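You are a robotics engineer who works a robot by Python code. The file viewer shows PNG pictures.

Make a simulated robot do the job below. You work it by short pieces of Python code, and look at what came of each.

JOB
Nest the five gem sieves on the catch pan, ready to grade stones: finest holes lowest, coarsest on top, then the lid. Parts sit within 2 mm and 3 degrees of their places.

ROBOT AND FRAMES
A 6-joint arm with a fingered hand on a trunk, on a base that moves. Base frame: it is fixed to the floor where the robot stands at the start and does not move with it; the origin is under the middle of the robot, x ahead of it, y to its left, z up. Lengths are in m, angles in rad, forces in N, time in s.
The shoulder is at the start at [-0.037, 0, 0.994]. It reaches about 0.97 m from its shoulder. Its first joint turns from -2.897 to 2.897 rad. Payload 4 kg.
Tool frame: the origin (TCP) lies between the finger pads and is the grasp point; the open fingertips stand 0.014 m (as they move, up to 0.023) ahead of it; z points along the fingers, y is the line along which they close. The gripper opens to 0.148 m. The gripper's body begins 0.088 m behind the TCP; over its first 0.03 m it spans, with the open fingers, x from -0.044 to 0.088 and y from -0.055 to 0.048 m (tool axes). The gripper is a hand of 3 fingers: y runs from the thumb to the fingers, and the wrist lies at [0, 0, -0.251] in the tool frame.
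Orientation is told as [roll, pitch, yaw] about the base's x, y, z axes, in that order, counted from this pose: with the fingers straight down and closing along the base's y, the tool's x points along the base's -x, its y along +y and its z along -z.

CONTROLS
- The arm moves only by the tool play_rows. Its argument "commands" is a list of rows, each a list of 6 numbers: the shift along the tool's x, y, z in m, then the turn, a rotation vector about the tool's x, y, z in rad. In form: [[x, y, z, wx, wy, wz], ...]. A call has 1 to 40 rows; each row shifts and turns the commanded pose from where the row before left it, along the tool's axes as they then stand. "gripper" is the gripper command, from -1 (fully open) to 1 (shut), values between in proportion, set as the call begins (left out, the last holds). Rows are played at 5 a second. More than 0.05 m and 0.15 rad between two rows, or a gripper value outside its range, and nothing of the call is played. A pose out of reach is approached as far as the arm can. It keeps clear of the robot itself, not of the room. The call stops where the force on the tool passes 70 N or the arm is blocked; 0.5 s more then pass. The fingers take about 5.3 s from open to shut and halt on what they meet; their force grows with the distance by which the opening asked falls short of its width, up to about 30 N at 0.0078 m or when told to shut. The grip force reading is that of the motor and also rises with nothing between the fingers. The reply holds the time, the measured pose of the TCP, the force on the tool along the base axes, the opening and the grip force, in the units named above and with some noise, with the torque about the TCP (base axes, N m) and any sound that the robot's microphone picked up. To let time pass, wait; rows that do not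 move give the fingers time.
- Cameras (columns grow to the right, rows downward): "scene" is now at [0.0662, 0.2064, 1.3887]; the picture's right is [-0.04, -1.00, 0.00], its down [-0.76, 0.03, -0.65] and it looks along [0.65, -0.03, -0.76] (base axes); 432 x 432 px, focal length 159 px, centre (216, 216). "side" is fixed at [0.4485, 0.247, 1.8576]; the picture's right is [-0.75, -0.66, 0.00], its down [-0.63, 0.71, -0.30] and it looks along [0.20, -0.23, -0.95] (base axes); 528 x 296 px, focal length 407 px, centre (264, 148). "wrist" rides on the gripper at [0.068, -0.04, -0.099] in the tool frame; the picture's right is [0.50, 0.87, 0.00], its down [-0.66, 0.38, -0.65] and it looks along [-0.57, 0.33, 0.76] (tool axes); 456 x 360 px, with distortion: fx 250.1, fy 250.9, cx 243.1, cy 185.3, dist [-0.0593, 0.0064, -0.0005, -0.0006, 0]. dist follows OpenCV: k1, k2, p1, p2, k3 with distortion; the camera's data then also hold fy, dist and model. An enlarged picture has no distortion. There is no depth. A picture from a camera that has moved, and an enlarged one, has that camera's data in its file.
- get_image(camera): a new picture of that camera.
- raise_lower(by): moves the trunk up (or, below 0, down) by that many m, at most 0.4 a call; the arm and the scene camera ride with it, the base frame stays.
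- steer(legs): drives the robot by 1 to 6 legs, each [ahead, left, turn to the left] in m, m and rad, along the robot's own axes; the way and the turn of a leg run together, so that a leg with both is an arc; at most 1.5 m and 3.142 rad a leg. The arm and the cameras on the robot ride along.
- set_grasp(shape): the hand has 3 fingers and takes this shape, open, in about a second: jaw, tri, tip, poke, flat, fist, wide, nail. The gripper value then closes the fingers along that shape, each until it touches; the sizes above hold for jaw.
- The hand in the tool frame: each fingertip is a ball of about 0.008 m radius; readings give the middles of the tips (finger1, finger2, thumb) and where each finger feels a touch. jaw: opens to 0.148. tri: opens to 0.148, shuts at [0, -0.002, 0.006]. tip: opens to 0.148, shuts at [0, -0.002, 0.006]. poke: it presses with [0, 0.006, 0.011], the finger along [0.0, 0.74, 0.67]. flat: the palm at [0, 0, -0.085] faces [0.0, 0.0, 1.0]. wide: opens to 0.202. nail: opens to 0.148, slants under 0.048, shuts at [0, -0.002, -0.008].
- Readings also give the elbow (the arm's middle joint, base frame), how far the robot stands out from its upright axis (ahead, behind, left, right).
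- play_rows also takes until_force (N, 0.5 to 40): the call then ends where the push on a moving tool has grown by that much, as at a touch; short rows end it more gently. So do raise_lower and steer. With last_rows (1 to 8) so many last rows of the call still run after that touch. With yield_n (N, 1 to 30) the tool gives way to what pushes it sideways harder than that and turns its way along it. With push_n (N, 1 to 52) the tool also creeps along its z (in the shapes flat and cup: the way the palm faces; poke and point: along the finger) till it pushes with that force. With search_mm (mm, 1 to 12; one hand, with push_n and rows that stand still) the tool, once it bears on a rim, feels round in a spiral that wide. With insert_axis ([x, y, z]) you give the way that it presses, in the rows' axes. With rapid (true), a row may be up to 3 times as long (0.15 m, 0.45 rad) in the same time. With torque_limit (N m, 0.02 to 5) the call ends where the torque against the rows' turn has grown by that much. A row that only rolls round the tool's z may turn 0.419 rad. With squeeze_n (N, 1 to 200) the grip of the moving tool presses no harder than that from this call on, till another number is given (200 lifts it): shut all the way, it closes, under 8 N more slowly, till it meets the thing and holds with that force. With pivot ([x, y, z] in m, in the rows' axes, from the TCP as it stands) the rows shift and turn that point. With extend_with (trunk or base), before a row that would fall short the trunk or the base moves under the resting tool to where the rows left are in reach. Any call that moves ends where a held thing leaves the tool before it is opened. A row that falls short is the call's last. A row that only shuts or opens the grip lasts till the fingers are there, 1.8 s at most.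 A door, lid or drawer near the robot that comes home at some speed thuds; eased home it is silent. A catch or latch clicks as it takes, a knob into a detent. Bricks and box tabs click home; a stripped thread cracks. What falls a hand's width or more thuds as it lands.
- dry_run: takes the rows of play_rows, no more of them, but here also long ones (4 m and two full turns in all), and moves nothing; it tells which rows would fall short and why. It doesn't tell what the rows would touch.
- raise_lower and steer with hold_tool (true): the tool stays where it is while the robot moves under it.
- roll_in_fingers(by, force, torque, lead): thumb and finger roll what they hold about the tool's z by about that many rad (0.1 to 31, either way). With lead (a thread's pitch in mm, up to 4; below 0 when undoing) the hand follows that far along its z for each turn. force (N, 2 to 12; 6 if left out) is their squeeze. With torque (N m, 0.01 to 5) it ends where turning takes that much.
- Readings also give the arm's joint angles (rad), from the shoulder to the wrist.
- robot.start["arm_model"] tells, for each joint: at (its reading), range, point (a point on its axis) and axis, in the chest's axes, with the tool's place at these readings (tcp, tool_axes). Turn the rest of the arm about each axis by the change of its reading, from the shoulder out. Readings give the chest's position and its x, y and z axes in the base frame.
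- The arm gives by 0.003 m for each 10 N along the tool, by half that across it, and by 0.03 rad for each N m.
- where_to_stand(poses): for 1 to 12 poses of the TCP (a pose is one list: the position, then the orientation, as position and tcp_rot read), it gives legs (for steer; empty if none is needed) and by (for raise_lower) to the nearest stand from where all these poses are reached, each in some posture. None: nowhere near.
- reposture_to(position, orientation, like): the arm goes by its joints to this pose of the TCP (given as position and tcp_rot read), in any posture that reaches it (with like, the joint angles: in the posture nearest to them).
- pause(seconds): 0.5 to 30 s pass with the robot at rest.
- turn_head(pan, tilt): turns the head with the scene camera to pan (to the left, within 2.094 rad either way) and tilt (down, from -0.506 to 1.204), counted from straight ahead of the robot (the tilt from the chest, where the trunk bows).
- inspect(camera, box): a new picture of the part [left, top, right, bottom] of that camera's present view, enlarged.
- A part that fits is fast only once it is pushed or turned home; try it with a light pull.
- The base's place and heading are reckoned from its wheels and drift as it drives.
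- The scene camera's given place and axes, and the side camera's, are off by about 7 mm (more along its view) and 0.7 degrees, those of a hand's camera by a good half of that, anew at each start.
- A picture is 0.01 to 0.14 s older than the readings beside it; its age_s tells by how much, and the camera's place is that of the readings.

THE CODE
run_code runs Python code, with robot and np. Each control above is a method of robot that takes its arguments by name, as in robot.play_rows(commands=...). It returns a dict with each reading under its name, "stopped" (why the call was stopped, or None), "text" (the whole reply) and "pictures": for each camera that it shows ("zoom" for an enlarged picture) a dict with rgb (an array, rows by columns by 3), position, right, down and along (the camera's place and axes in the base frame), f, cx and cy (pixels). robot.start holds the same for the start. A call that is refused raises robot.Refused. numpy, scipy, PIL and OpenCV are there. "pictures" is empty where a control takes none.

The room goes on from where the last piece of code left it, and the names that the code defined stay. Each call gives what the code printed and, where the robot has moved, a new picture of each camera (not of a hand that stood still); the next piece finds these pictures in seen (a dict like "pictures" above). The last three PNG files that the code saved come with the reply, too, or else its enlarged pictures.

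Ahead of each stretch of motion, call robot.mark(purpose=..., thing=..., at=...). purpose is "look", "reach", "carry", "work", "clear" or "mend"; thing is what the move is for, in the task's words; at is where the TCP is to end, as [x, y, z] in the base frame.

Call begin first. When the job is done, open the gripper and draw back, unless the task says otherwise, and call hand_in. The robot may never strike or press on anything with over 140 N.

Request:
begin()

```text
The code runs in /workdir/runs/start0.
time_s: 0.0
position: [0.3146, -0.1426, 1.1383]
tcp_rot: [0.0, 0.001, 0.001]
force: [-0.4, 0.3, 0.6]
wrist_torque: [-0.01, -0.01, -0.02]
width: 0.1479
gripper_force: 0.0
shape: jaw
fingertips: [[0.0707, 0.0413, 0.0058], [-0.0715, 0.041, 0.0062], [0.0002, -0.0822, 0.0055]]
joint angles: [0.49, -0.195, 0.0, 1.637, 0.094, 1.524, -2.058]
elbow: [0.008, 0.0166, 1.3668]
trunk travel left (down, up): [-0.143, 0.174]
robot x, y, heading: [0.0014, -0.0025, -0.001]
stands out: [0.397, 0.316, 0.338, 0.26]
chest position: [-0.0663, 0.0004, 0.9999]
chest axes: [[0.9801, 0.0, -0.1986], [0.0, 1.0, 0.0], [0.1986, 0.0, 0.9801]]
head pan, tilt: [-0.044, 0.859]
at 0 s; pictures: scene, wrist, side
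```

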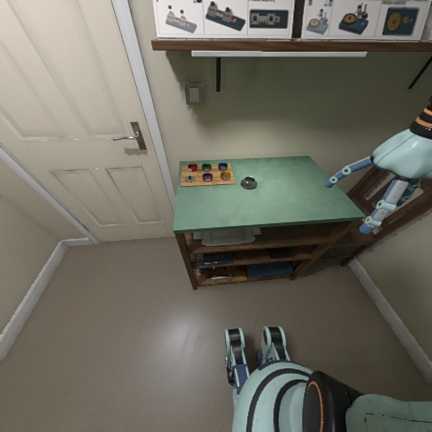

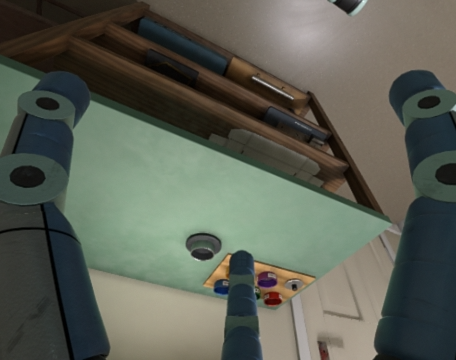

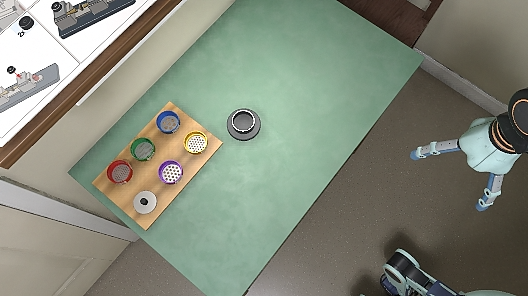

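```python
from PIL import Image
print(robot.start.keys())
print(robot.start['arm_model'])
def save(p,name,scale=1):
    im=Image.fromarray(p['rgb'].astype(np.uint8))
    if scale!=1: im=im.resize((int(im.width*scale),int(im.height*scale)),Image.LANCZOS)
    im.save(name)
def info(p): return {k:(v if k!='rgb' else v.shape) for k,v in p.items()}
z1=robot.inspect(camera='side',box=[85,90,275,240]); print(z1['text']); print(info(z1['pictures']['zoom']))
z2=robot.inspect(camera='scene',box=[170,135,270,215]); print(info(z2['pictures']['zoom']))
for k,p in robot.start['pictures'].items(): print(k,info(p))
```

```text
dict_keys(['stopped', 'text', 'time_s', 'position', 'tcp_rot', 'force', 'wrist_torque', 'width', 'gripper_force', 'shape', 'fingertips', 'joint angles', 'elbow', 'trunk travel left (down, up)', 'robot x, y, heading', 'stands out', 'chest position', 'chest axes', 'head pan, tilt', 'pictures', 'arm_model'])
{'at': [0.49131, -0.19565, 0.0, 1.63747, 0.0939, 1.52315, -2.05827], 'range': [[-2.86234, 2.86234], [-1.46608, 2.05949], [0.0, 0.0], [0.03491, 2.56563], [-2.86234, 2.86234], [-2.00713, 2.00713], [-3.00197, 3.00197]], 'point': [[0.03, 0.0, -0.1675], [0.03, 0.0, 0.0], [0.0107, 0.0103, 0.1102], [-0.0013, 0.0167, 0.3746], [0.0911, -0.0327, 0.4266], [0.2966, -0.1426, 0.4568], [0.3105, -0.1426, 0.3882]], 'axis': [[0.0, 0.0, -1.0], [0.4717, 0.8817, 0.0], [0.0, 0.0, 0.0], [0.4717, 0.8817, 0.0], [0.8744, -0.4678, 0.1286], [0.459, 0.8835, 0.0929], [0.1986, -0.0001, -0.9801]], 'slides': [False, False, False, False, False, False, False], 'tcp': [0.3464, -0.1427, 0.2111], 'tool_axes': [[-0.9801, -0.0001, -0.1986], [-0.0001, 1.0, -0.0001], [0.1986, -0.0001, -0.9801]]}
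1.97 times; it has an f, cx and cy of its own
{'position': array([0.4485, 0.247 , 1.8576]), 'right': array([-0.749 , -0.6626,  0.    ]), 'down': array([-0.6316,  0.7139, -0.3022]), 'along': array([ 0.2003, -0.2264, -0.9532]), 'f': 802.4, 'cx': 429.8, 'cy': 114.5, 'age_s': 0.106, 'rgb': (296, 528, 3)}
{'position': array([0.0662, 0.2064, 1.3887]), 'right': array([-0.043 , -0.9991,  0.    ]), 'down': array([-0.7567,  0.0326, -0.6529]), 'along': array([ 0.6523, -0.0281, -0.7574]), 'f': 687.8, 'cx': 198.7, 'cy': 393.1, 'age_s': 0.075, 'rgb': (432, 432, 3)}
scene {'position': array([0.0662, 0.2064, 1.3887]), 'right': array([-0.043 , -0.9991,  0.    ]), 'down': array([-0.7567,  0.0326, -0.6529]), 'along': array([ 0.6523, -0.0281, -0.7574]), 'f': 159.2, 'cx': 216.0, 'cy': 216.0, 'age_s': 0.075, 'rgb': (432, 432, 3)}
wrist {'position': array([ 0.2453, -0.1823,  1.2371]), 'right': array([-4.989e-01,  8.667e-01,  4.000e-04]), 'down': array([0.6562, 0.3775, 0.6534]), 'along': array([ 0.5661,  0.3263, -0.7571]), 'f': 250.1, 'cx': 243.1, 'cy': 185.3, 'fy': 250.9, 'dist': array([-0.0593,  0.0064, -0.0005, -0.0006,  0.    ]), 'model': 'radial', 'age_s': 0.108, 'rgb': (360, 456, 3)}
side {'position': array([0.4485, 0.247 , 1.8576]), 'right': array([-0.749 , -0.6626,  0.    ]), 'down': array([-0.6316,  0.7139, -0.3022]), 'along': array([ 0.2003, -0.2264, -0.9532]), 'f': 406.6, 'cx': 264.0, 'cy': 148.0, 'age_s': 0.106, 'rgb': (296, 528, 3)}
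at 0 s; pictures: 002_zoom.png, 003_zoom.png
```

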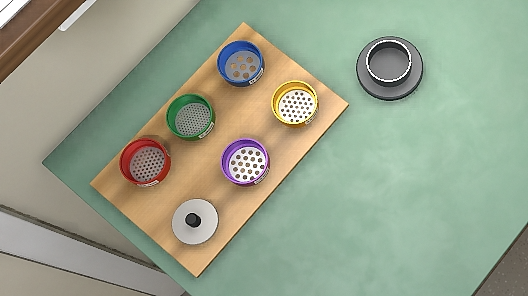

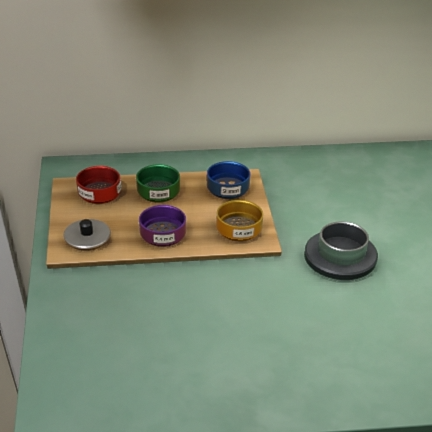

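```python
def zoom(cam,c,w=None,h=None):
    W,H={'side':(528,296),'scene':(432,432),'wrist':(456,360)}[cam]
    if w is None: w=W/6
    if h is None: h=w*H/W
    r=robot.inspect(camera=cam,box=[c[0]-w/2,c[1]-h/2,c[0]+w/2,c[1]+h/2])
    return r['pictures']['zoom']
a=zoom('scene',(207,175),60); b=zoom('scene',(248,182),50)
save(a,'a.png',2.5); save(b,'b.png',2)
print(info(a),info(b))
S={}
for n,c in dict(red=(120,172),green=(144,150),blue=(168,122),yellow=(196,143),purple=(171,173),lid=(145,202),pan=(243,123)).items():
    S[n]=zoom('side',c)
    print(n,S[n]['f'],S[n]['cx'],S[n]['cy'])
im=Image.new('RGB',(296*4,296*2))
for i,(n,p) in enumerate(S.items()):
    im.paste(Image.fromarray(p['rgb'][:,116:412]),((i%4)*296,(i//4)*296))
im=im.resize((1776,888),Image.LANCZOS);im.save('c.png')
```

```text
{'position': array([0.0662, 0.2064, 1.3887]), 'right': array([-0.043 , -0.9991,  0.    ]), 'down': array([-0.7567,  0.0326, -0.6529]), 'along': array([ 0.6523, -0.0281, -0.7574]), 'f': 1146.3, 'cx': 280.8, 'cy': 511.2, 'age_s': 0.075, 'rgb': (432, 432, 3)} {'position': array([0.0662, 0.2064, 1.3887]), 'right': array([-0.043 , -0.9991,  0.    ]), 'down': array([-0.7567,  0.0326, -0.6529]), 'along': array([ 0.6523, -0.0281, -0.7574]), 'f': 1375.6, 'cx': -60.5, 'cy': 509.8, 'age_s': 0.075, 'rgb': (432, 432, 3)}
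red 2436.5 1126.8 4.2
green 2436.5 983.0 136.0
blue 2436.5 839.2 303.8
yellow 2436.5 671.4 178.0
purple 2436.5 821.2 -1.8
lid 2436.5 977.0 -175.6
pan 2436.5 389.8 297.8
at 0 s; pictures: a.png, b.png, c.png
```

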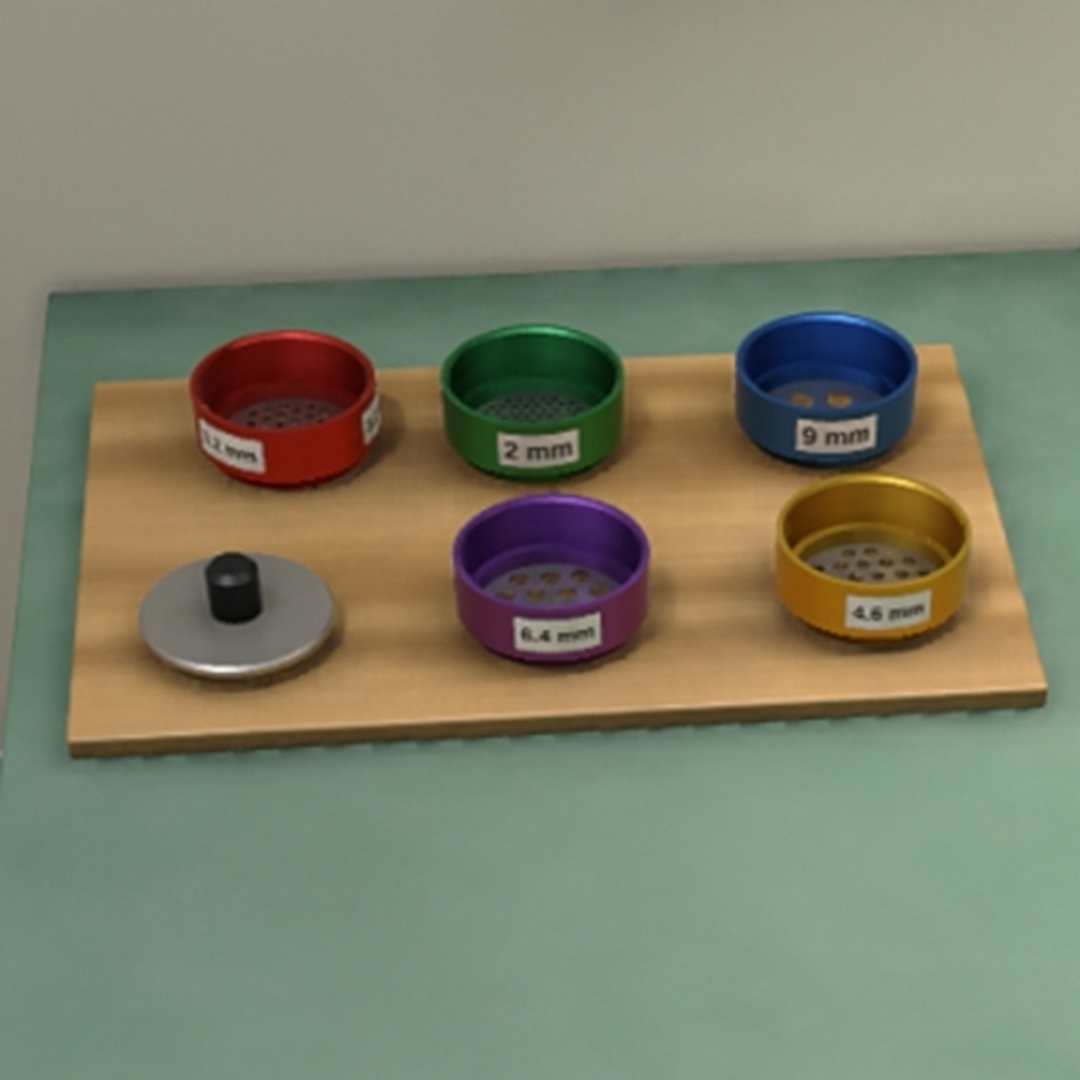

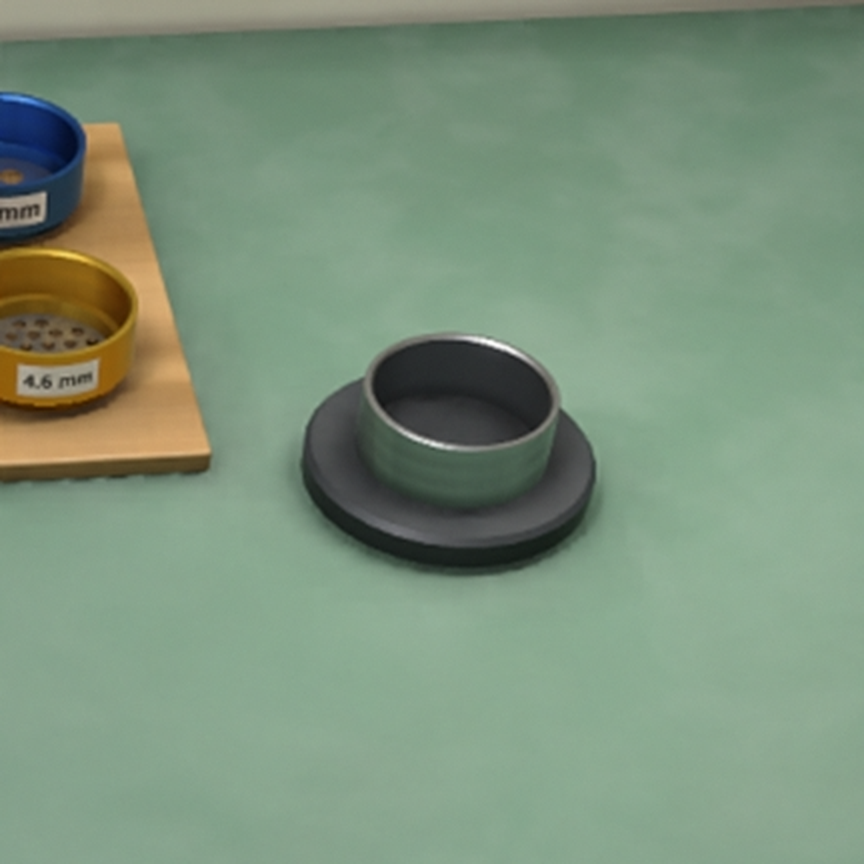

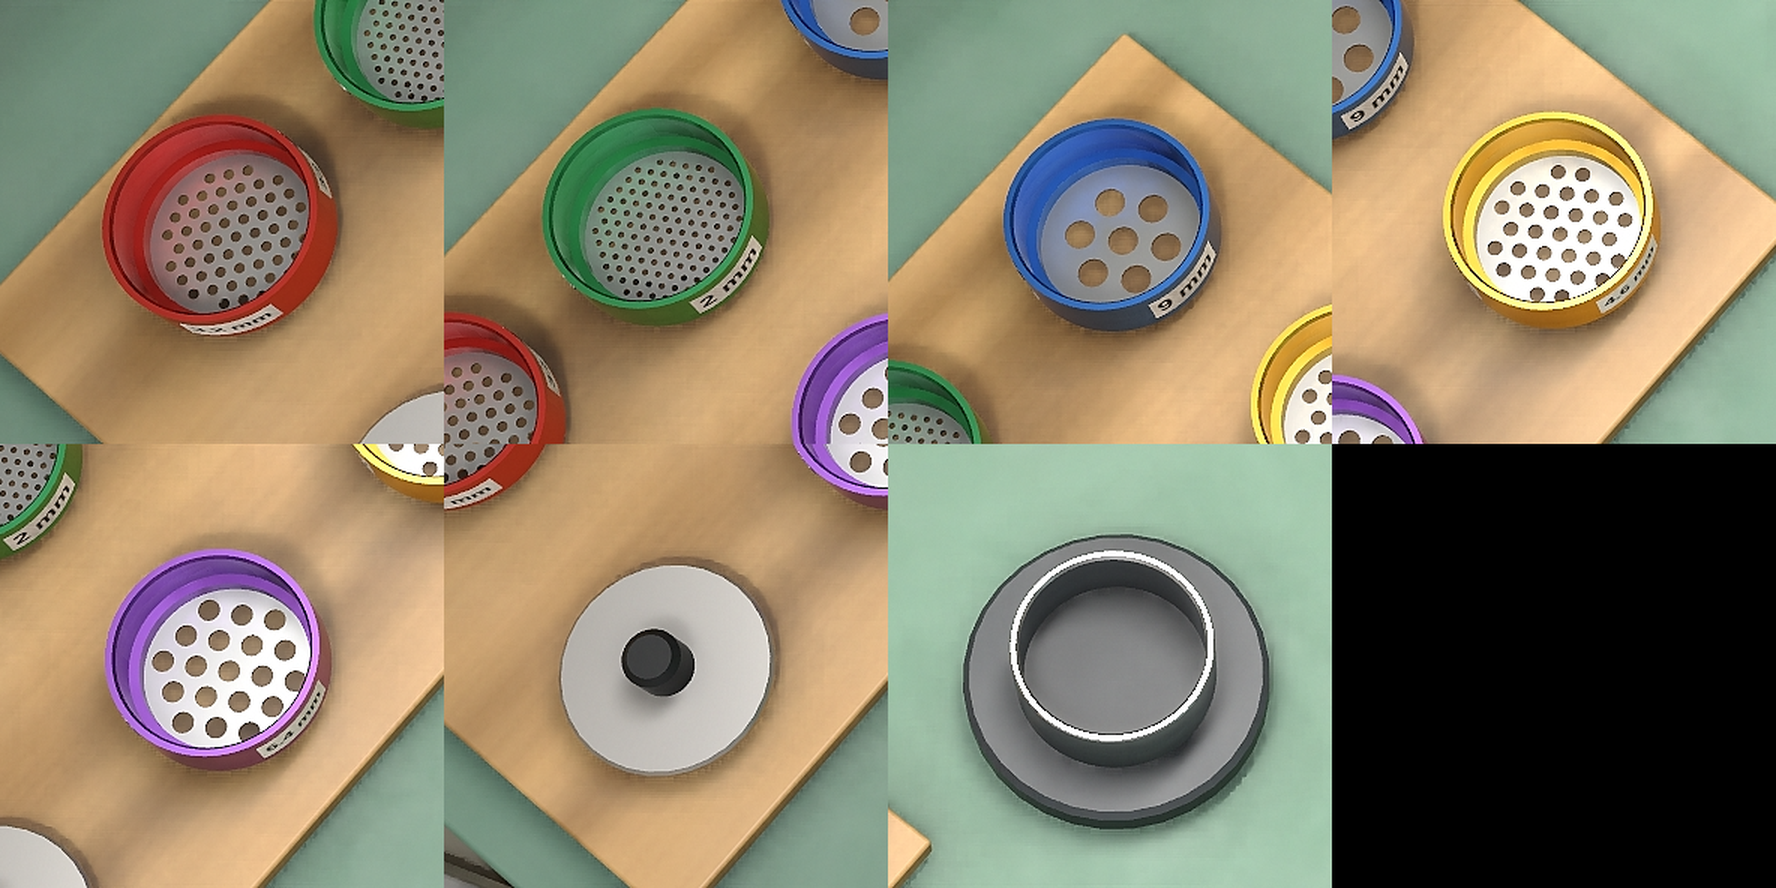

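```python
w1=zoom('wrist',(262,285),110); w2=zoom('wrist',(203,246),60)
save(w1,'a.png',2.5); save(w2,'b.png',2)
print(info(w1),info(w2))
def ray(p,u,v):
    d=p['along']+p['right']*(u-p['cx'])/p['f']+p['down']*(v-p['cy'])/p.get('fy',p['f'])
    return np.array(p['position']),d/np.linalg.norm(d)
def tri(rs):
    A=np.zeros((3,3));b=np.zeros(3)
    for o,d in rs:
        M=np.eye(3)-np.outer(d,d);A+=M;b+=M@o
    X=np.linalg.solve(A,b)
    return X,[np.linalg.norm(np.cross(X-o,d)) for o,d in rs]
def proj(p,X):
    d=np.asarray(X)-p['position']; z=d@p['along']
    return np.stack([p['cx']+p['f']*(d@p['right'])/z,p['cy']+p.get('fy',p['f'])*(d@p['down'])/z],-1)
def onz(p,u,v,z):
    o,d=ray(p,u,v); return o+d*(z-o[2])/d[2]
np.set_printoptions(precision=4,suppress=True)
sc=dict(red=(284,380),green=(533,374),blue=(826,363),yellow=(873,532),purple=(552,550))
sd=dict(red=(211,217),green=(649,210),blue=(1107,212),yellow=(1549,211),purple=(213,653),pan=(1112,646))
for n in sd:
    x,y=sd[n]; u=(x%444)/1.5+116; v=(y%444)/1.5
    r2=ray(a,sc[n][0]/2.5,sc[n][1]/2.5) if n!='pan' else ray(b,462/2,391/2)
    print(n,tri([ray(S[n],u,v),r2]))
```

```text
{'position': array([ 0.2453, -0.1823,  1.2371]), 'right': array([-4.989e-01,  8.667e-01,  4.000e-04]), 'down': array([0.6562, 0.3775, 0.6534]), 'along': array([ 0.5661,  0.3263, -0.7571]), 'f': 997.4, 'cx': 149.9, 'cy': -224.6, 'age_s': 0.108, 'rgb': (360, 456, 3)} {'position': array([ 0.2453, -0.1823,  1.2371]), 'right': array([-4.989e-01,  8.667e-01,  4.000e-04]), 'down': array([0.6562, 0.3775, 0.6534]), 'along': array([ 0.5661,  0.3263, -0.7571]), 'f': 1867.3, 'cx': 530.1, 'cy': -276.1, 'age_s': 0.108, 'rgb': (360, 456, 3)}
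red (array([0.8796, 0.3011, 0.8869]), [np.float64(0.0027755406188206292), np.float64(0.0027755406188204636)])
green (array([0.8796, 0.2225, 0.8869]), [np.float64(0.002595760256250604), np.float64(0.002595760256250558)])
blue (array([0.8863, 0.1281, 0.8843]), [np.float64(0.0031601269086197043), np.float64(0.0031601269086197056)])
yellow (array([0.7934, 0.121 , 0.8845]), [np.float64(0.0028300885461121196), np.float64(0.0028300885461121036)])
purple (array([0.7853, 0.2175, 0.8866]), [np.float64(0.0024089847856214298), np.float64(0.002408984785621458)])
pan (array([ 0.7412, -0.0007,  0.8859]), [np.float64(0.0025640746100217536), np.float64(0.0025640746100217995)])
at 0 s; pictures: a.png, b.png
```

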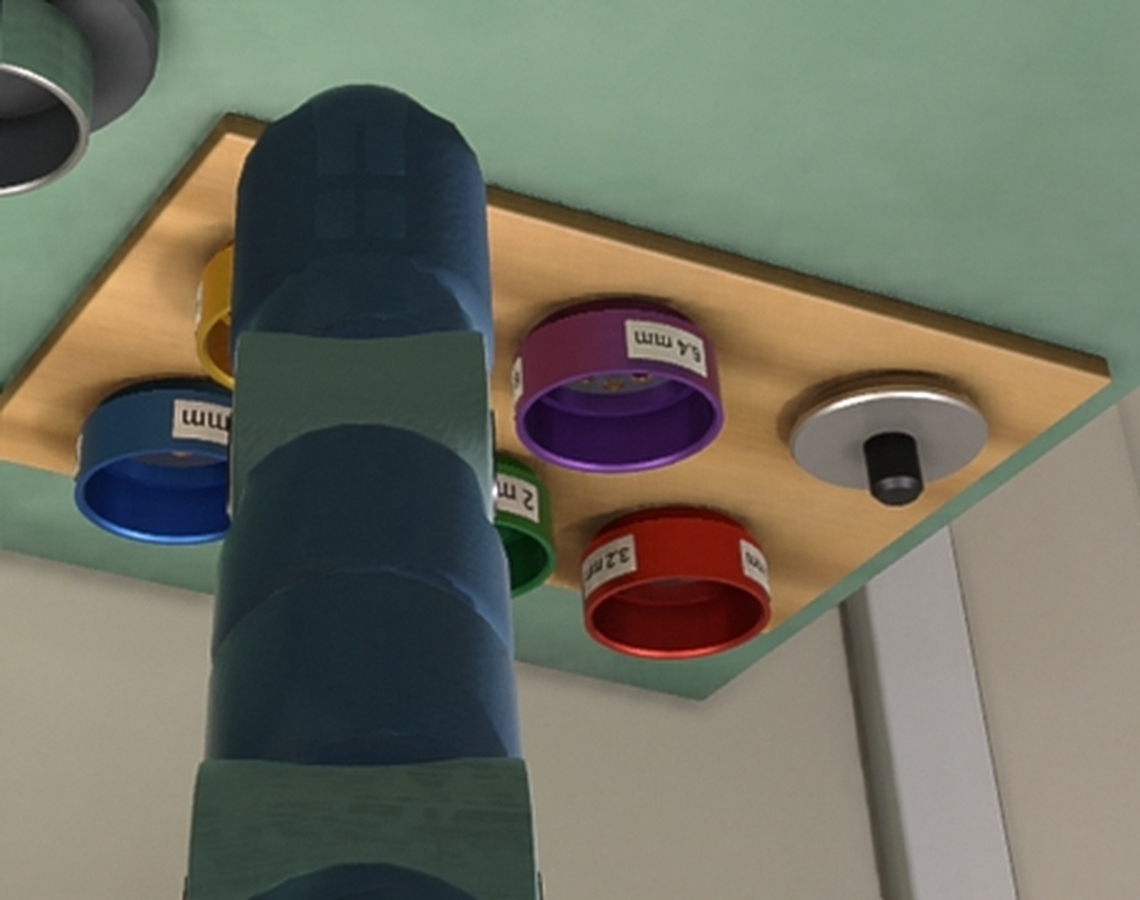

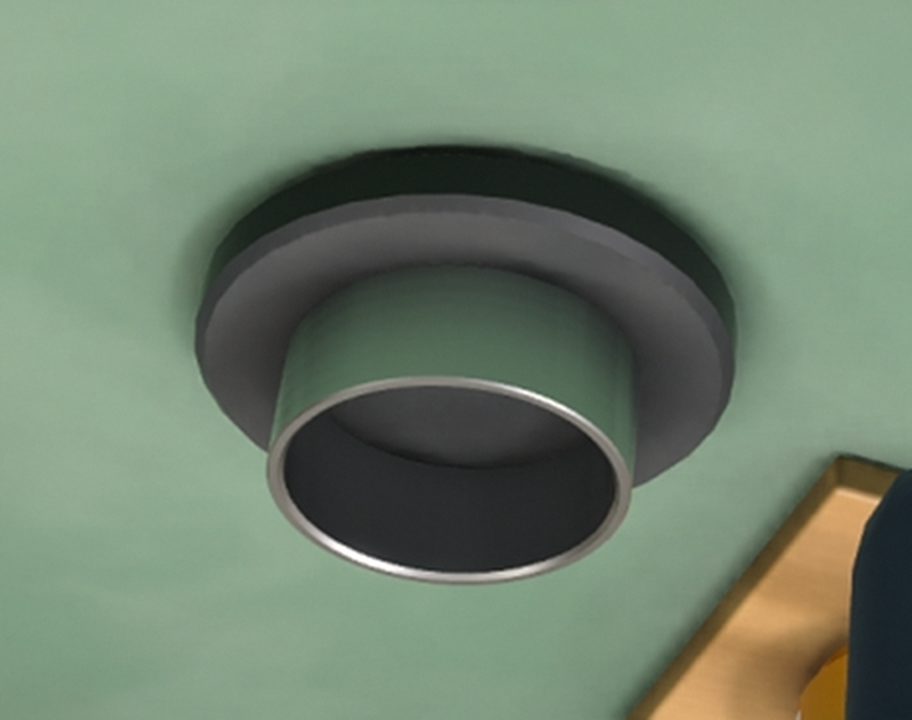

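```python
P0=robot.start['pictures']
save(P0['scene'],'a.png',3); save(P0['side'],'b.png',3)
zz=zoom('side',(440,220),176); save(zz,'c.png',2)
poses=[[0.88,0.301,0.875,0,0,0],[0.88,0.222,0.875,0,0,0],[0.886,0.128,0.875,0,0,0],[0.77,0.31,0.87,0,0,0],[0.741,0,0.9,0,0,0],[0.741,0,1.08,0,0,0],[0.88,0.301,0.97,0,0,0]]
r=robot.where_to_stand(poses=poses); print(r['text'])
```

```text
legs: None
by: None
at 0 s; pictures: scene, wrist, side, a.png, b.png, c.png
```

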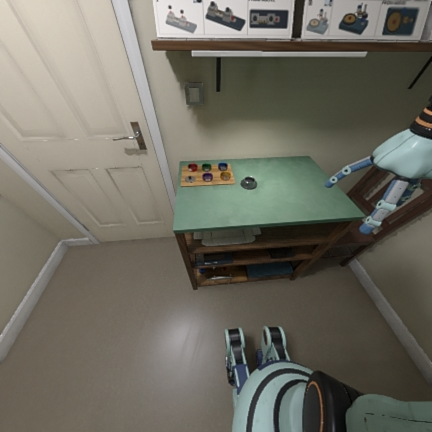

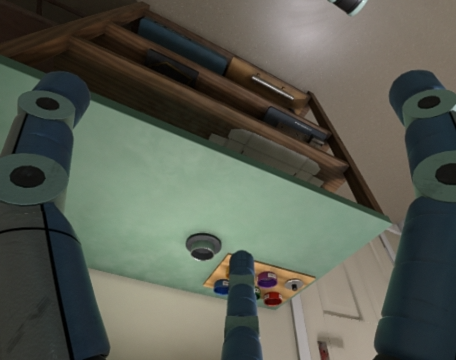

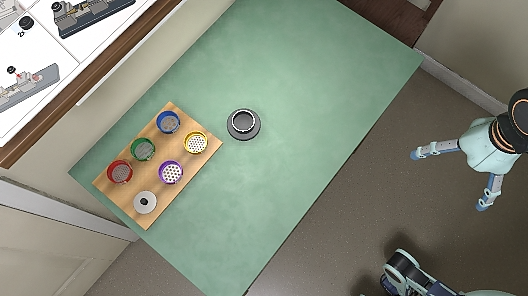

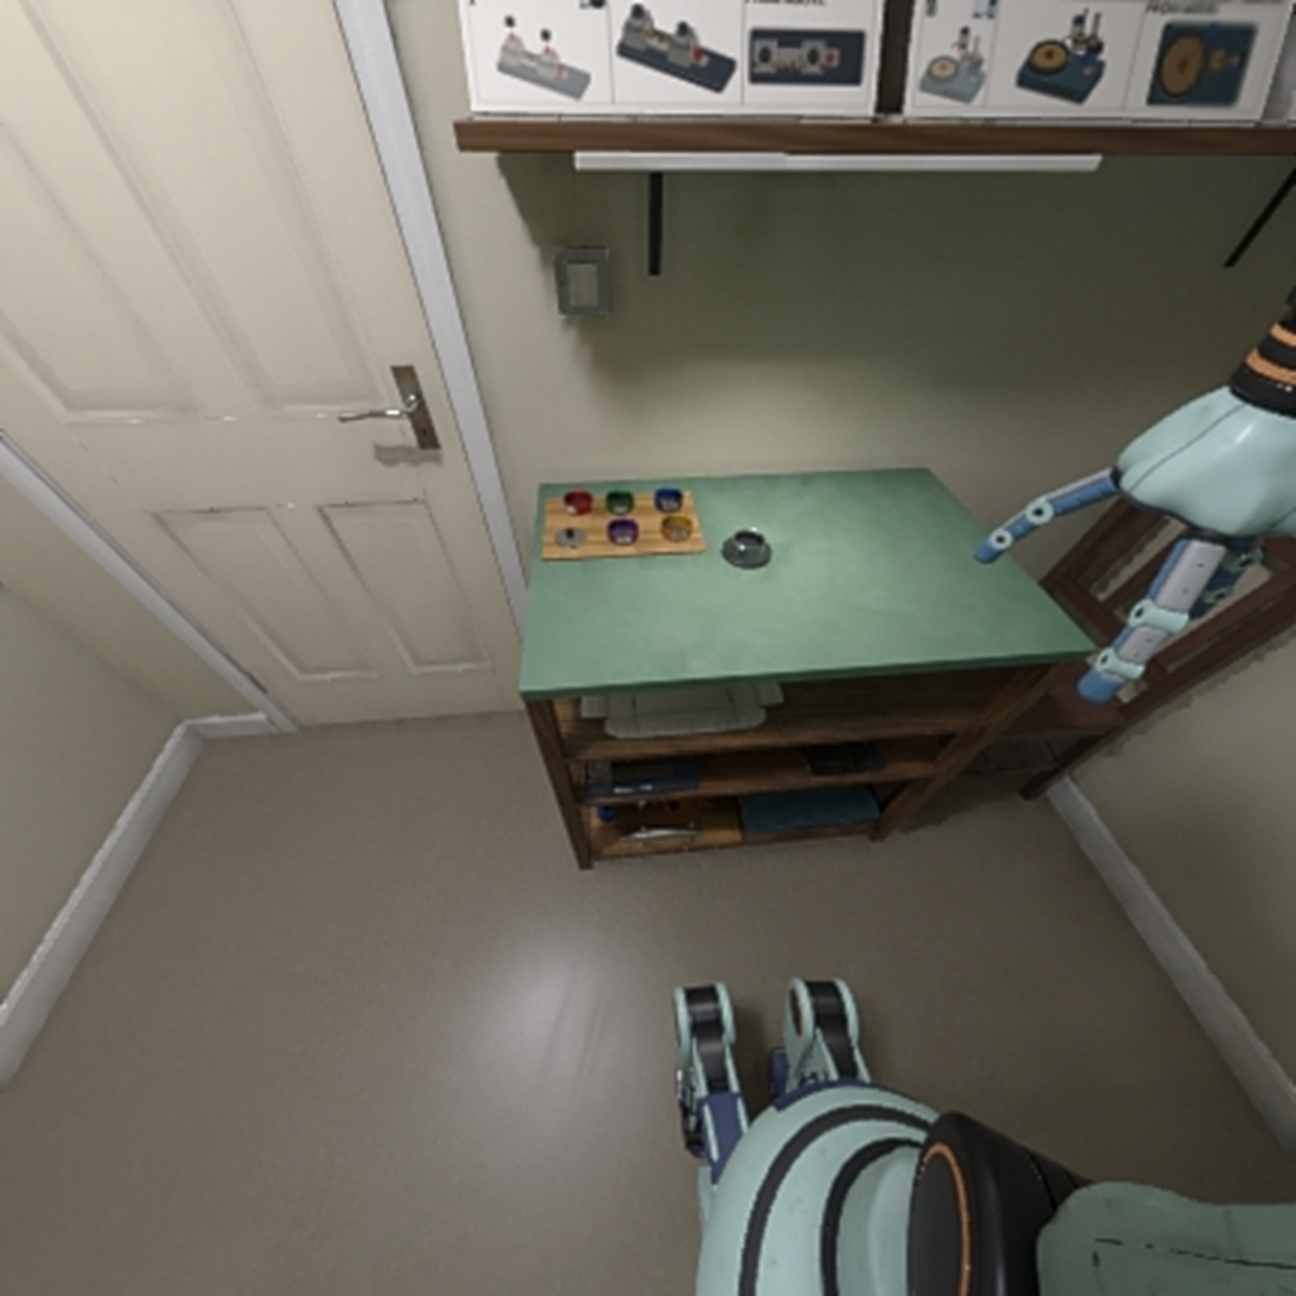

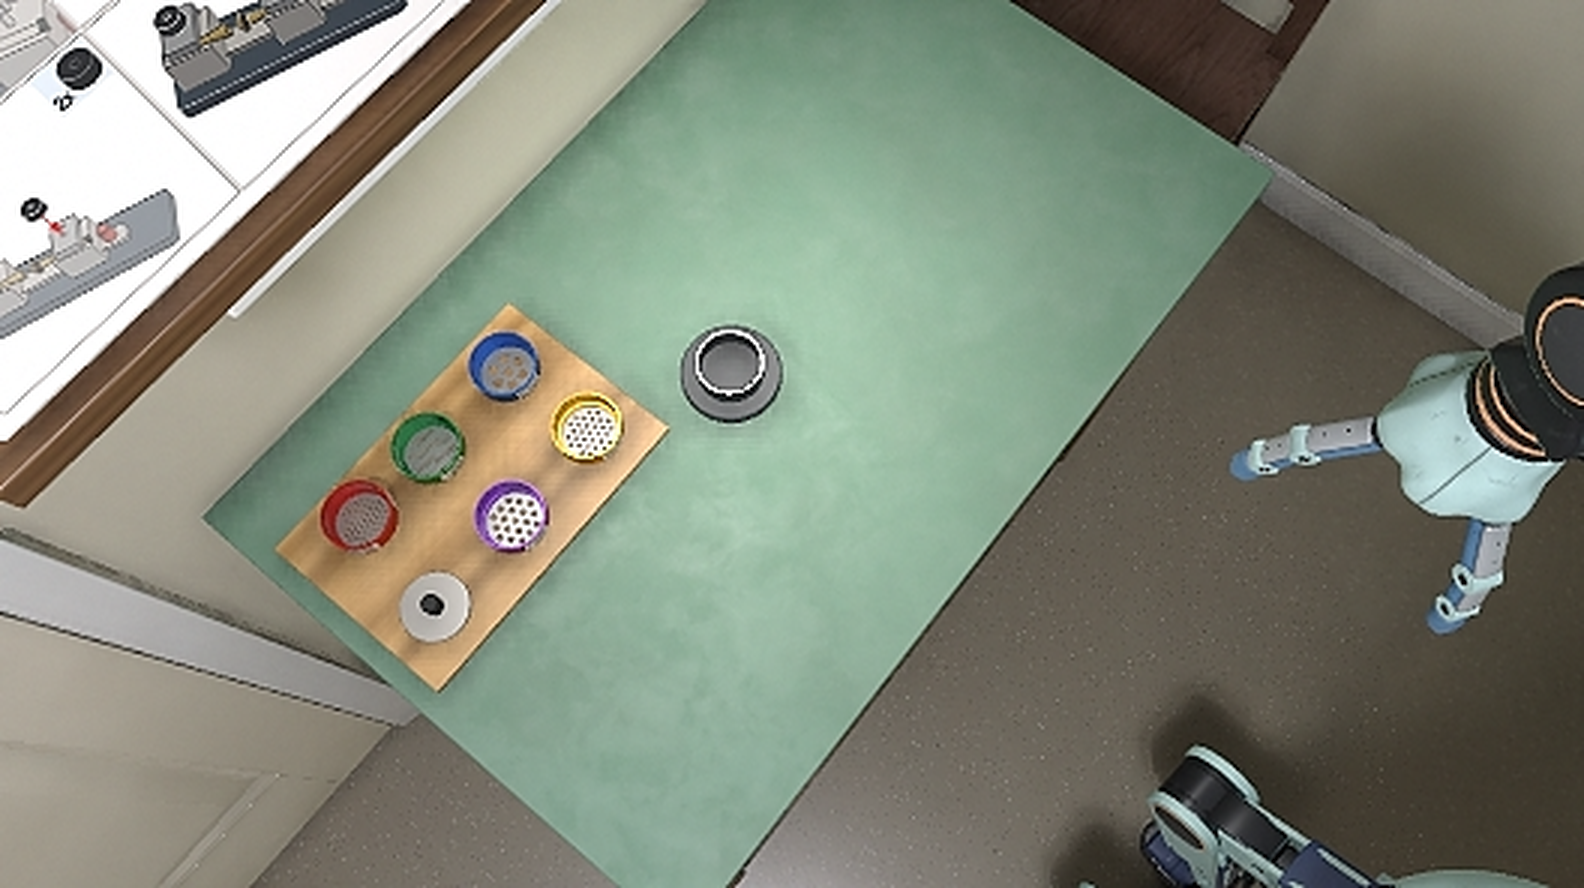

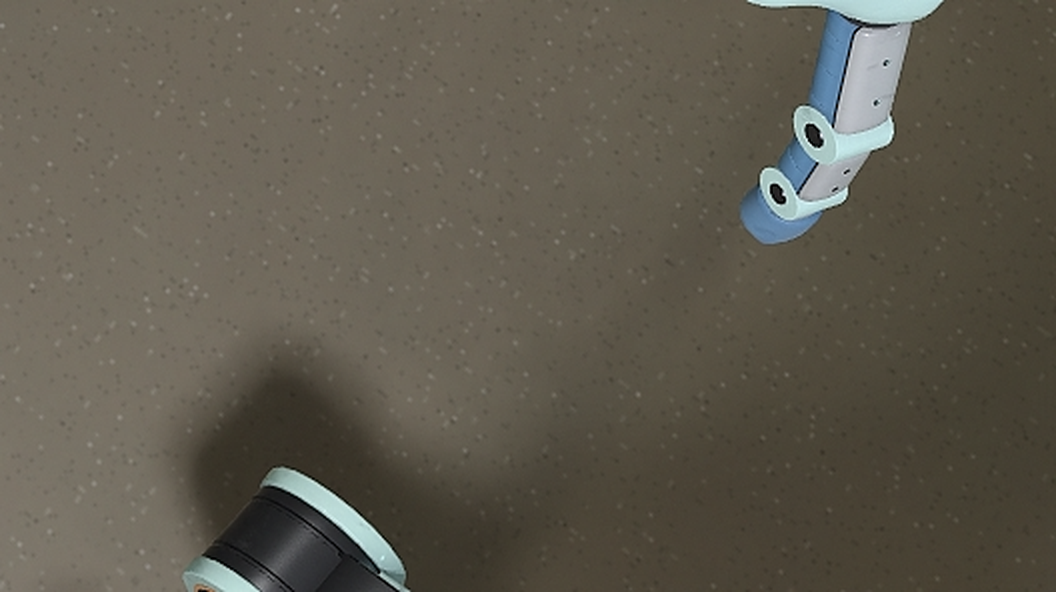

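```python
sc0,sd0=P0['scene'],P0['side']
def T(p1,p2): return tri([ray(sc0,p1[0]/3,p1[1]/3),ray(sd0,p2[0]/3,p2[1]/3)])
print('front right corner',T((1095,648),(1272,178)))
print('back left',T((540,485),(204,517)))
print('front left',onz(sc0,519/3,690/3,0.845))
print('edge side',onz(sd0,730/3,885/3,0.845))
print('shelf corner bottom',T((458,151),(22,507)))
print('lamp corner',T((577,168),(234,318)))
print('knee',T((705,990),(1180,775)),T((820,985),(1180,775)))
print('leg foot',onz(sc0,586/3,868/3,0),onz(sc0,878/3,840/3,0))
for p in poses:
    r=robot.where_to_stand(poses=[p]); print(p,r['legs'],r['by'])
```

```text
front right corner (array([ 0.4987, -0.4781,  0.8531]), [np.float64(0.0025083185450535113), np.float64(0.0025083185450531843)])
back left (array([0.9899, 0.3906, 0.8523]), [np.float64(0.003144960658226206), np.float64(0.003144960658226249)])
front left [0.4648 0.3696 0.845 ]
edge side [0.4581 0.3093 0.845 ]
shelf corner bottom (array([0.7836, 0.3692, 1.3501]), [np.float64(0.002367067911388554), np.float64(0.0023670679113885628)])
lamp corner (array([0.7918, 0.2499, 1.337 ]), [np.float64(0.001273518134331037), np.float64(0.001273518134331019)])
knee (array([0.1688, 0.0484, 0.6517]), [np.float64(0.09142413056356223), np.float64(0.09142413056356223)]) (array([ 0.1508, -0.0976,  0.3821]), [np.float64(0.0023892846548189766), np.float64(0.0023892846548190082)])
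leg foot [ 0.4721  0.3594 -0.    ] [ 0.512  -0.4692  0.    ]
[0.88, 0.301, 0.875, 0, 0, 0] [[0.525, 0.675, 0.0]] 0.0
[0.88, 0.222, 0.875, 0, 0, 0] [[0.6, 0.675, 0.0]] 0.0
[0.886, 0.128, 0.875, 0, 0, 0] [[0.675, 0.675, 0.0]] 0.1
[0.77, 0.31, 0.87, 0, 0, 0] [[0.3, 0.6, 0.0]] 0.1
[0.741, 0, 0.9, 0, 0, 0] [[0.15, 0.0, 0.0]] 0.1
[0.741, 0, 1.08, 0, 0, 0] [[0.15, 0.0, 0.0]] 0.1
[0.88, 0.301, 0.97, 0, 0, 0] [[0.6, 0.675, 0.0]] 0.0
at 0 s; pictures: scene, wrist, side
```

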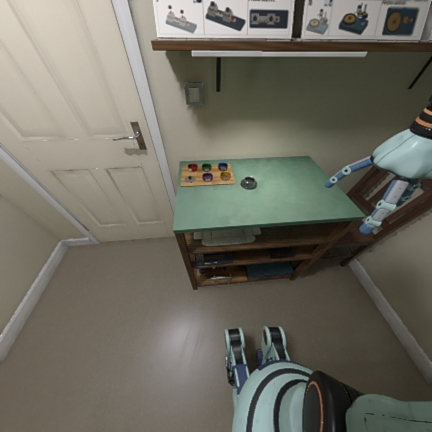

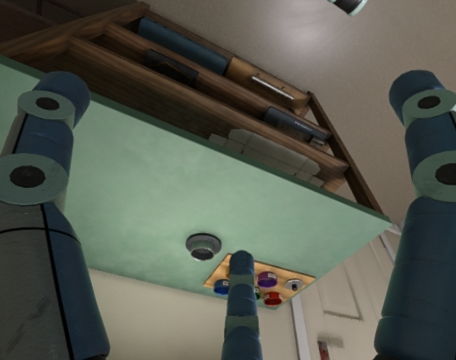

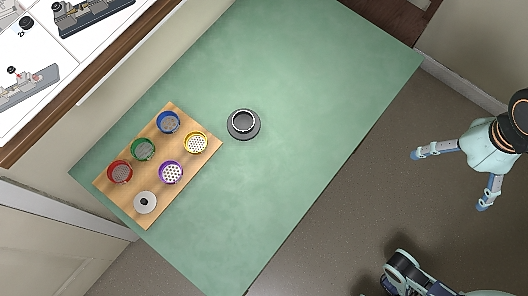

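```python
from scipy.spatial.transform import Rotation as Rot
R0=np.diag([-1.,1,-1])
def Rof(rpy): return Rot.from_euler('xyz',rpy).as_matrix()@R0
st=robot.start
p0=np.array(st['position']);Rc=Rof(st['tcp_rot'])
def dry(p,rpy=(0,0,0),p0=p0,Rc=Rc):
    R=Rof(rpy)
    row=list(Rc.T@(np.array(p)-p0))+list(Rot.from_matrix(Rc.T@R).as_rotvec())
    return robot.dry_run(commands=[row])
for x in [0.55,0.6,0.63,0.66,0.68,0.7,0.72,0.75,0.8,0.85]:
    print(x,dry([x,0,0.875])['text'])
print('room corner',onz(sc0,200/3,738/3,0),onz(sc0,10/3,1085/3,0),onz(sc0,300/3,730/3,0))
o,d=ray(sc0,340/3,418/3); print('handle',o+d*(0.93-o[0])/d[0])
o,d=ray(sc0,415/3,405/3); print('handle',o+d*(0.98-o[0])/d[0])
o,d=ray(sc0,585/3,283/3); print('switch',o+d*(0.99-o[0])/d[0])
```

```text
0.55 every row is in reach
fingertips at the last pose, as now bent (base frame): [[0.48, 0.041, 0.869], [0.622, 0.041, 0.869], [0.55, -0.082, 0.869]]
0.6 every row is in reach
fingertips at the last pose, as now bent (base frame): [[0.53, 0.041, 0.869], [0.672, 0.041, 0.869], [0.6, -0.082, 0.869]]
0.63 every row is in reach
fingertips at the last pose, as now bent (base frame): [[0.56, 0.041, 0.869], [0.702, 0.041, 0.869], [0.63, -0.082, 0.869]]
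0.66 every row is in reach
fingertips at the last pose, as now bent (base frame): [[0.59, 0.041, 0.869], [0.732, 0.041, 0.869], [0.66, -0.082, 0.869]]
0.68 would fall short: row 1 (row 1: the arm is stretched; short by 0.008 m and 0.0 rad; the last pose is in reach with the trunk moved by 0.05 m; with extend_with the robot looks for a place from which the rows are in reach)
fingertips at the last pose, as now bent (base frame): [[0.61, 0.041, 0.869], [0.752, 0.041, 0.869], [0.68, -0.082, 0.869]]
0.7 would fall short: row 1 (row 1: the arm is stretched; short by 0.036 m and 0.0 rad; the last pose is in reach with the trunk moved by 0.15 m; with extend_with the robot looks for a place from which the rows are in reach)
fingertips at the last pose, as now bent (base frame): [[0.63, 0.041, 0.869], [0.772, 0.041, 0.869], [0.7, -0.082, 0.869]]
0.72 would fall short: row 1 (row 1: the arm is stretched; short by 0.065 m and 0.0 rad; no clear posture reaches the last pose from here; it does with the base 0.1 m ahead and 0.0 to the left; it does with the tool turned by [0.0, -0.524, 0.0] rad about the base axes; with extend_with the robot looks for a place from which the rows are in reach)
fingertips at the last pose, as now bent (base frame): [[0.65, 0.041, 0.869], [0.792, 0.041, 0.869], [0.72, -0.082, 0.869]]
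0.75 would fall short: row 1 (row 1: the arm is stretched; short by 0.106 m and 0.0 rad; no clear posture reaches the last pose from here; it does with the base 0.1 m ahead and 0.0 to the left and the trunk moved by 0.15; it does with the tool turned by [0.0, -0.524, 0.0] rad about the base axes; with extend_with the robot looks for a place from which the rows are in reach)
fingertips at the last pose, as now bent (base frame): [[0.68, 0.041, 0.869], [0.822, 0.041, 0.869], [0.75, -0.082, 0.869]]
0.8 would fall short: row 1 (row 1: the arm is stretched; short by 0.172 m and 0.0 rad; no clear posture reaches the last pose from here; it does with the base 0.2 m ahead and 0.0 to the left; with extend_with the robot looks for a place from which the rows are in reach)
fingertips at the last pose, as now bent (base frame): [[0.73, 0.041, 0.869], [0.872, 0.04, 0.869], [0.8, -0.083, 0.869]]
0.85 would fall short: row 1 (row 1: the arm is stretched; short by 0.234 m and 0.0 rad; no clear posture reaches the last pose from here; it does with the base 0.2 m ahead and 0.0 to the left and the trunk moved by 0.15; with extend_with the robot looks for a place from which the rows are in reach)
fingertips at the last pose, as now bent (base frame): [[0.78, 0.041, 0.869], [0.922, 0.04, 0.869], [0.85, -0.082, 0.869]]
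room corner [0.9338 1.65   0.    ] [0.084  1.5762 0.    ] [0.9506 1.3332 0.    ]
handle [0.93   0.7031 1.0223]
handle [0.98   0.5887 1.0215]
switch [0.99   0.2653 1.1956]
at 0 s; pictures: scene, wrist, side
```

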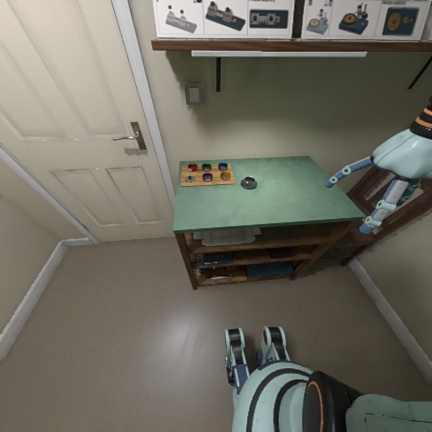

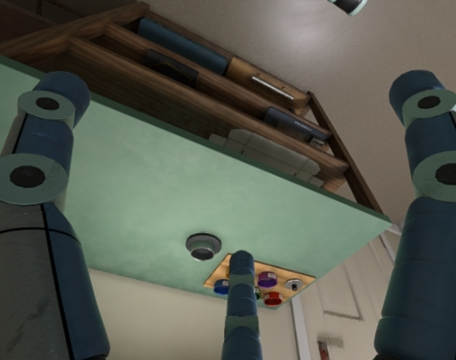

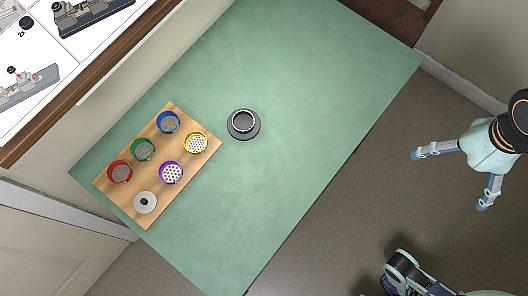

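```python
k1=zoom('scene',(270,370),120); save(k1,'a.png',2.5)
k2=zoom('side',(440,250),170); save(k2,'b.png',2.5)
k3=zoom('side',(470,140),230); save(k3,'c.png',2.5)
for z in [0.7,0.8,0.85,0.9,1.0]: print(z,onz(sc0,820/3,1088/3,z),onz(sc0,700/3,1250/3,z))
for z in [0.0,0.1,0.38]: print(z,onz(sd0,1142/3,845/3,z),onz(sd0,1150/3,800/3,z),onz(sd0,1085/3,884/3,z))
```

```text
Traceback (most recent call last):
  File "code7", line 3, in <module>
    k2=zoom('side',(440,250),170); save(k2,'b.png',2.5)
  File "code2", line 6, in zoom
    r=robot.inspect(camera=cam,box=[c[0]-w/2,c[1]-h/2,c[0]+w/2,c[1]+h/2])
Refused: 297.6515151515151 is not a number from 0 to 296
at 0 s; pictures: a.png
```

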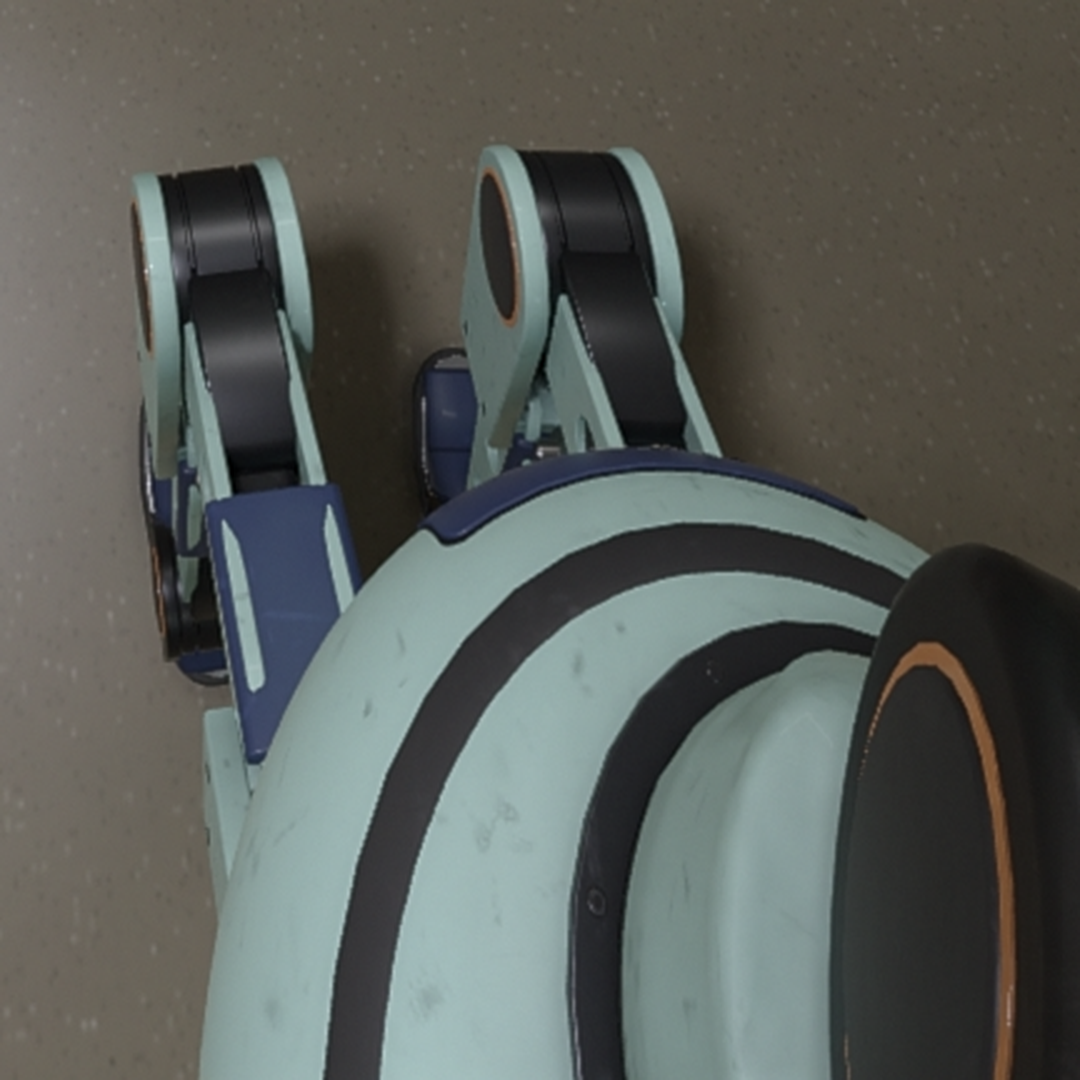

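```python
def zoom(cam,c,w=None):
    W,H={'side':(528,296),'scene':(432,432),'wrist':(456,360)}[cam]
    if w is None: w=W/6
    h=w*H/W
    l=min(max(c[0]-w/2,0),W-w); t=min(max(c[1]-h/2,0),H-h)
    r=robot.inspect(camera=cam,box=[float(l),float(t),float(min(l+w,W)),float(min(t+h,H))])
    return r['pictures']['zoom']
k2=zoom('side',(440,250),170); save(k2,'b.png',2.5)
k3=zoom('side',(470,140),230); save(k3,'c.png',2.5)
for z in [0.6,0.7,0.8,0.85,0.9]: print('chest',z,onz(k1,650/2.5,450/2.5,z),onz(sc0,700/3,1250/3,z))
for z in [0.3,0.35,0.38,0.42]: print('knee',z,onz(k1,560/2.5,150/2.5,z),onz(sd0,1165/3,775/3,z))
print('toe',onz(k1,445/2.5,348/2.5,0.02))
```

```text
chest 0.6 [ 0.037  -0.0359  0.6   ] [-0.0866  0.1586  0.6   ]
chest 0.7 [ 0.0407 -0.0052  0.7   ] [-0.0672  0.1647  0.7   ]
chest 0.8 [0.0444 0.0255 0.8   ] [-0.0479  0.1707  0.8   ]
chest 0.85 [0.0462 0.0409 0.85  ] [-0.0382  0.1737  0.85  ]
chest 0.9 [0.0481 0.0562 0.9   ] [-0.0285  0.1768  0.9   ]
knee 0.3 [ 0.1661 -0.1156  0.3   ] [ 0.1474 -0.107   0.3   ]
knee 0.35 [ 0.1615 -0.1008  0.35  ] [ 0.1571 -0.0957  0.35  ]
knee 0.38 [ 0.1588 -0.0919  0.38  ] [ 0.1629 -0.0888  0.38  ]
knee 0.42 [ 0.1551 -0.0801  0.42  ] [ 0.1706 -0.0798  0.42  ]
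toe [ 0.0768 -0.0813  0.02  ]
at 0 s; pictures: b.png, c.png
```

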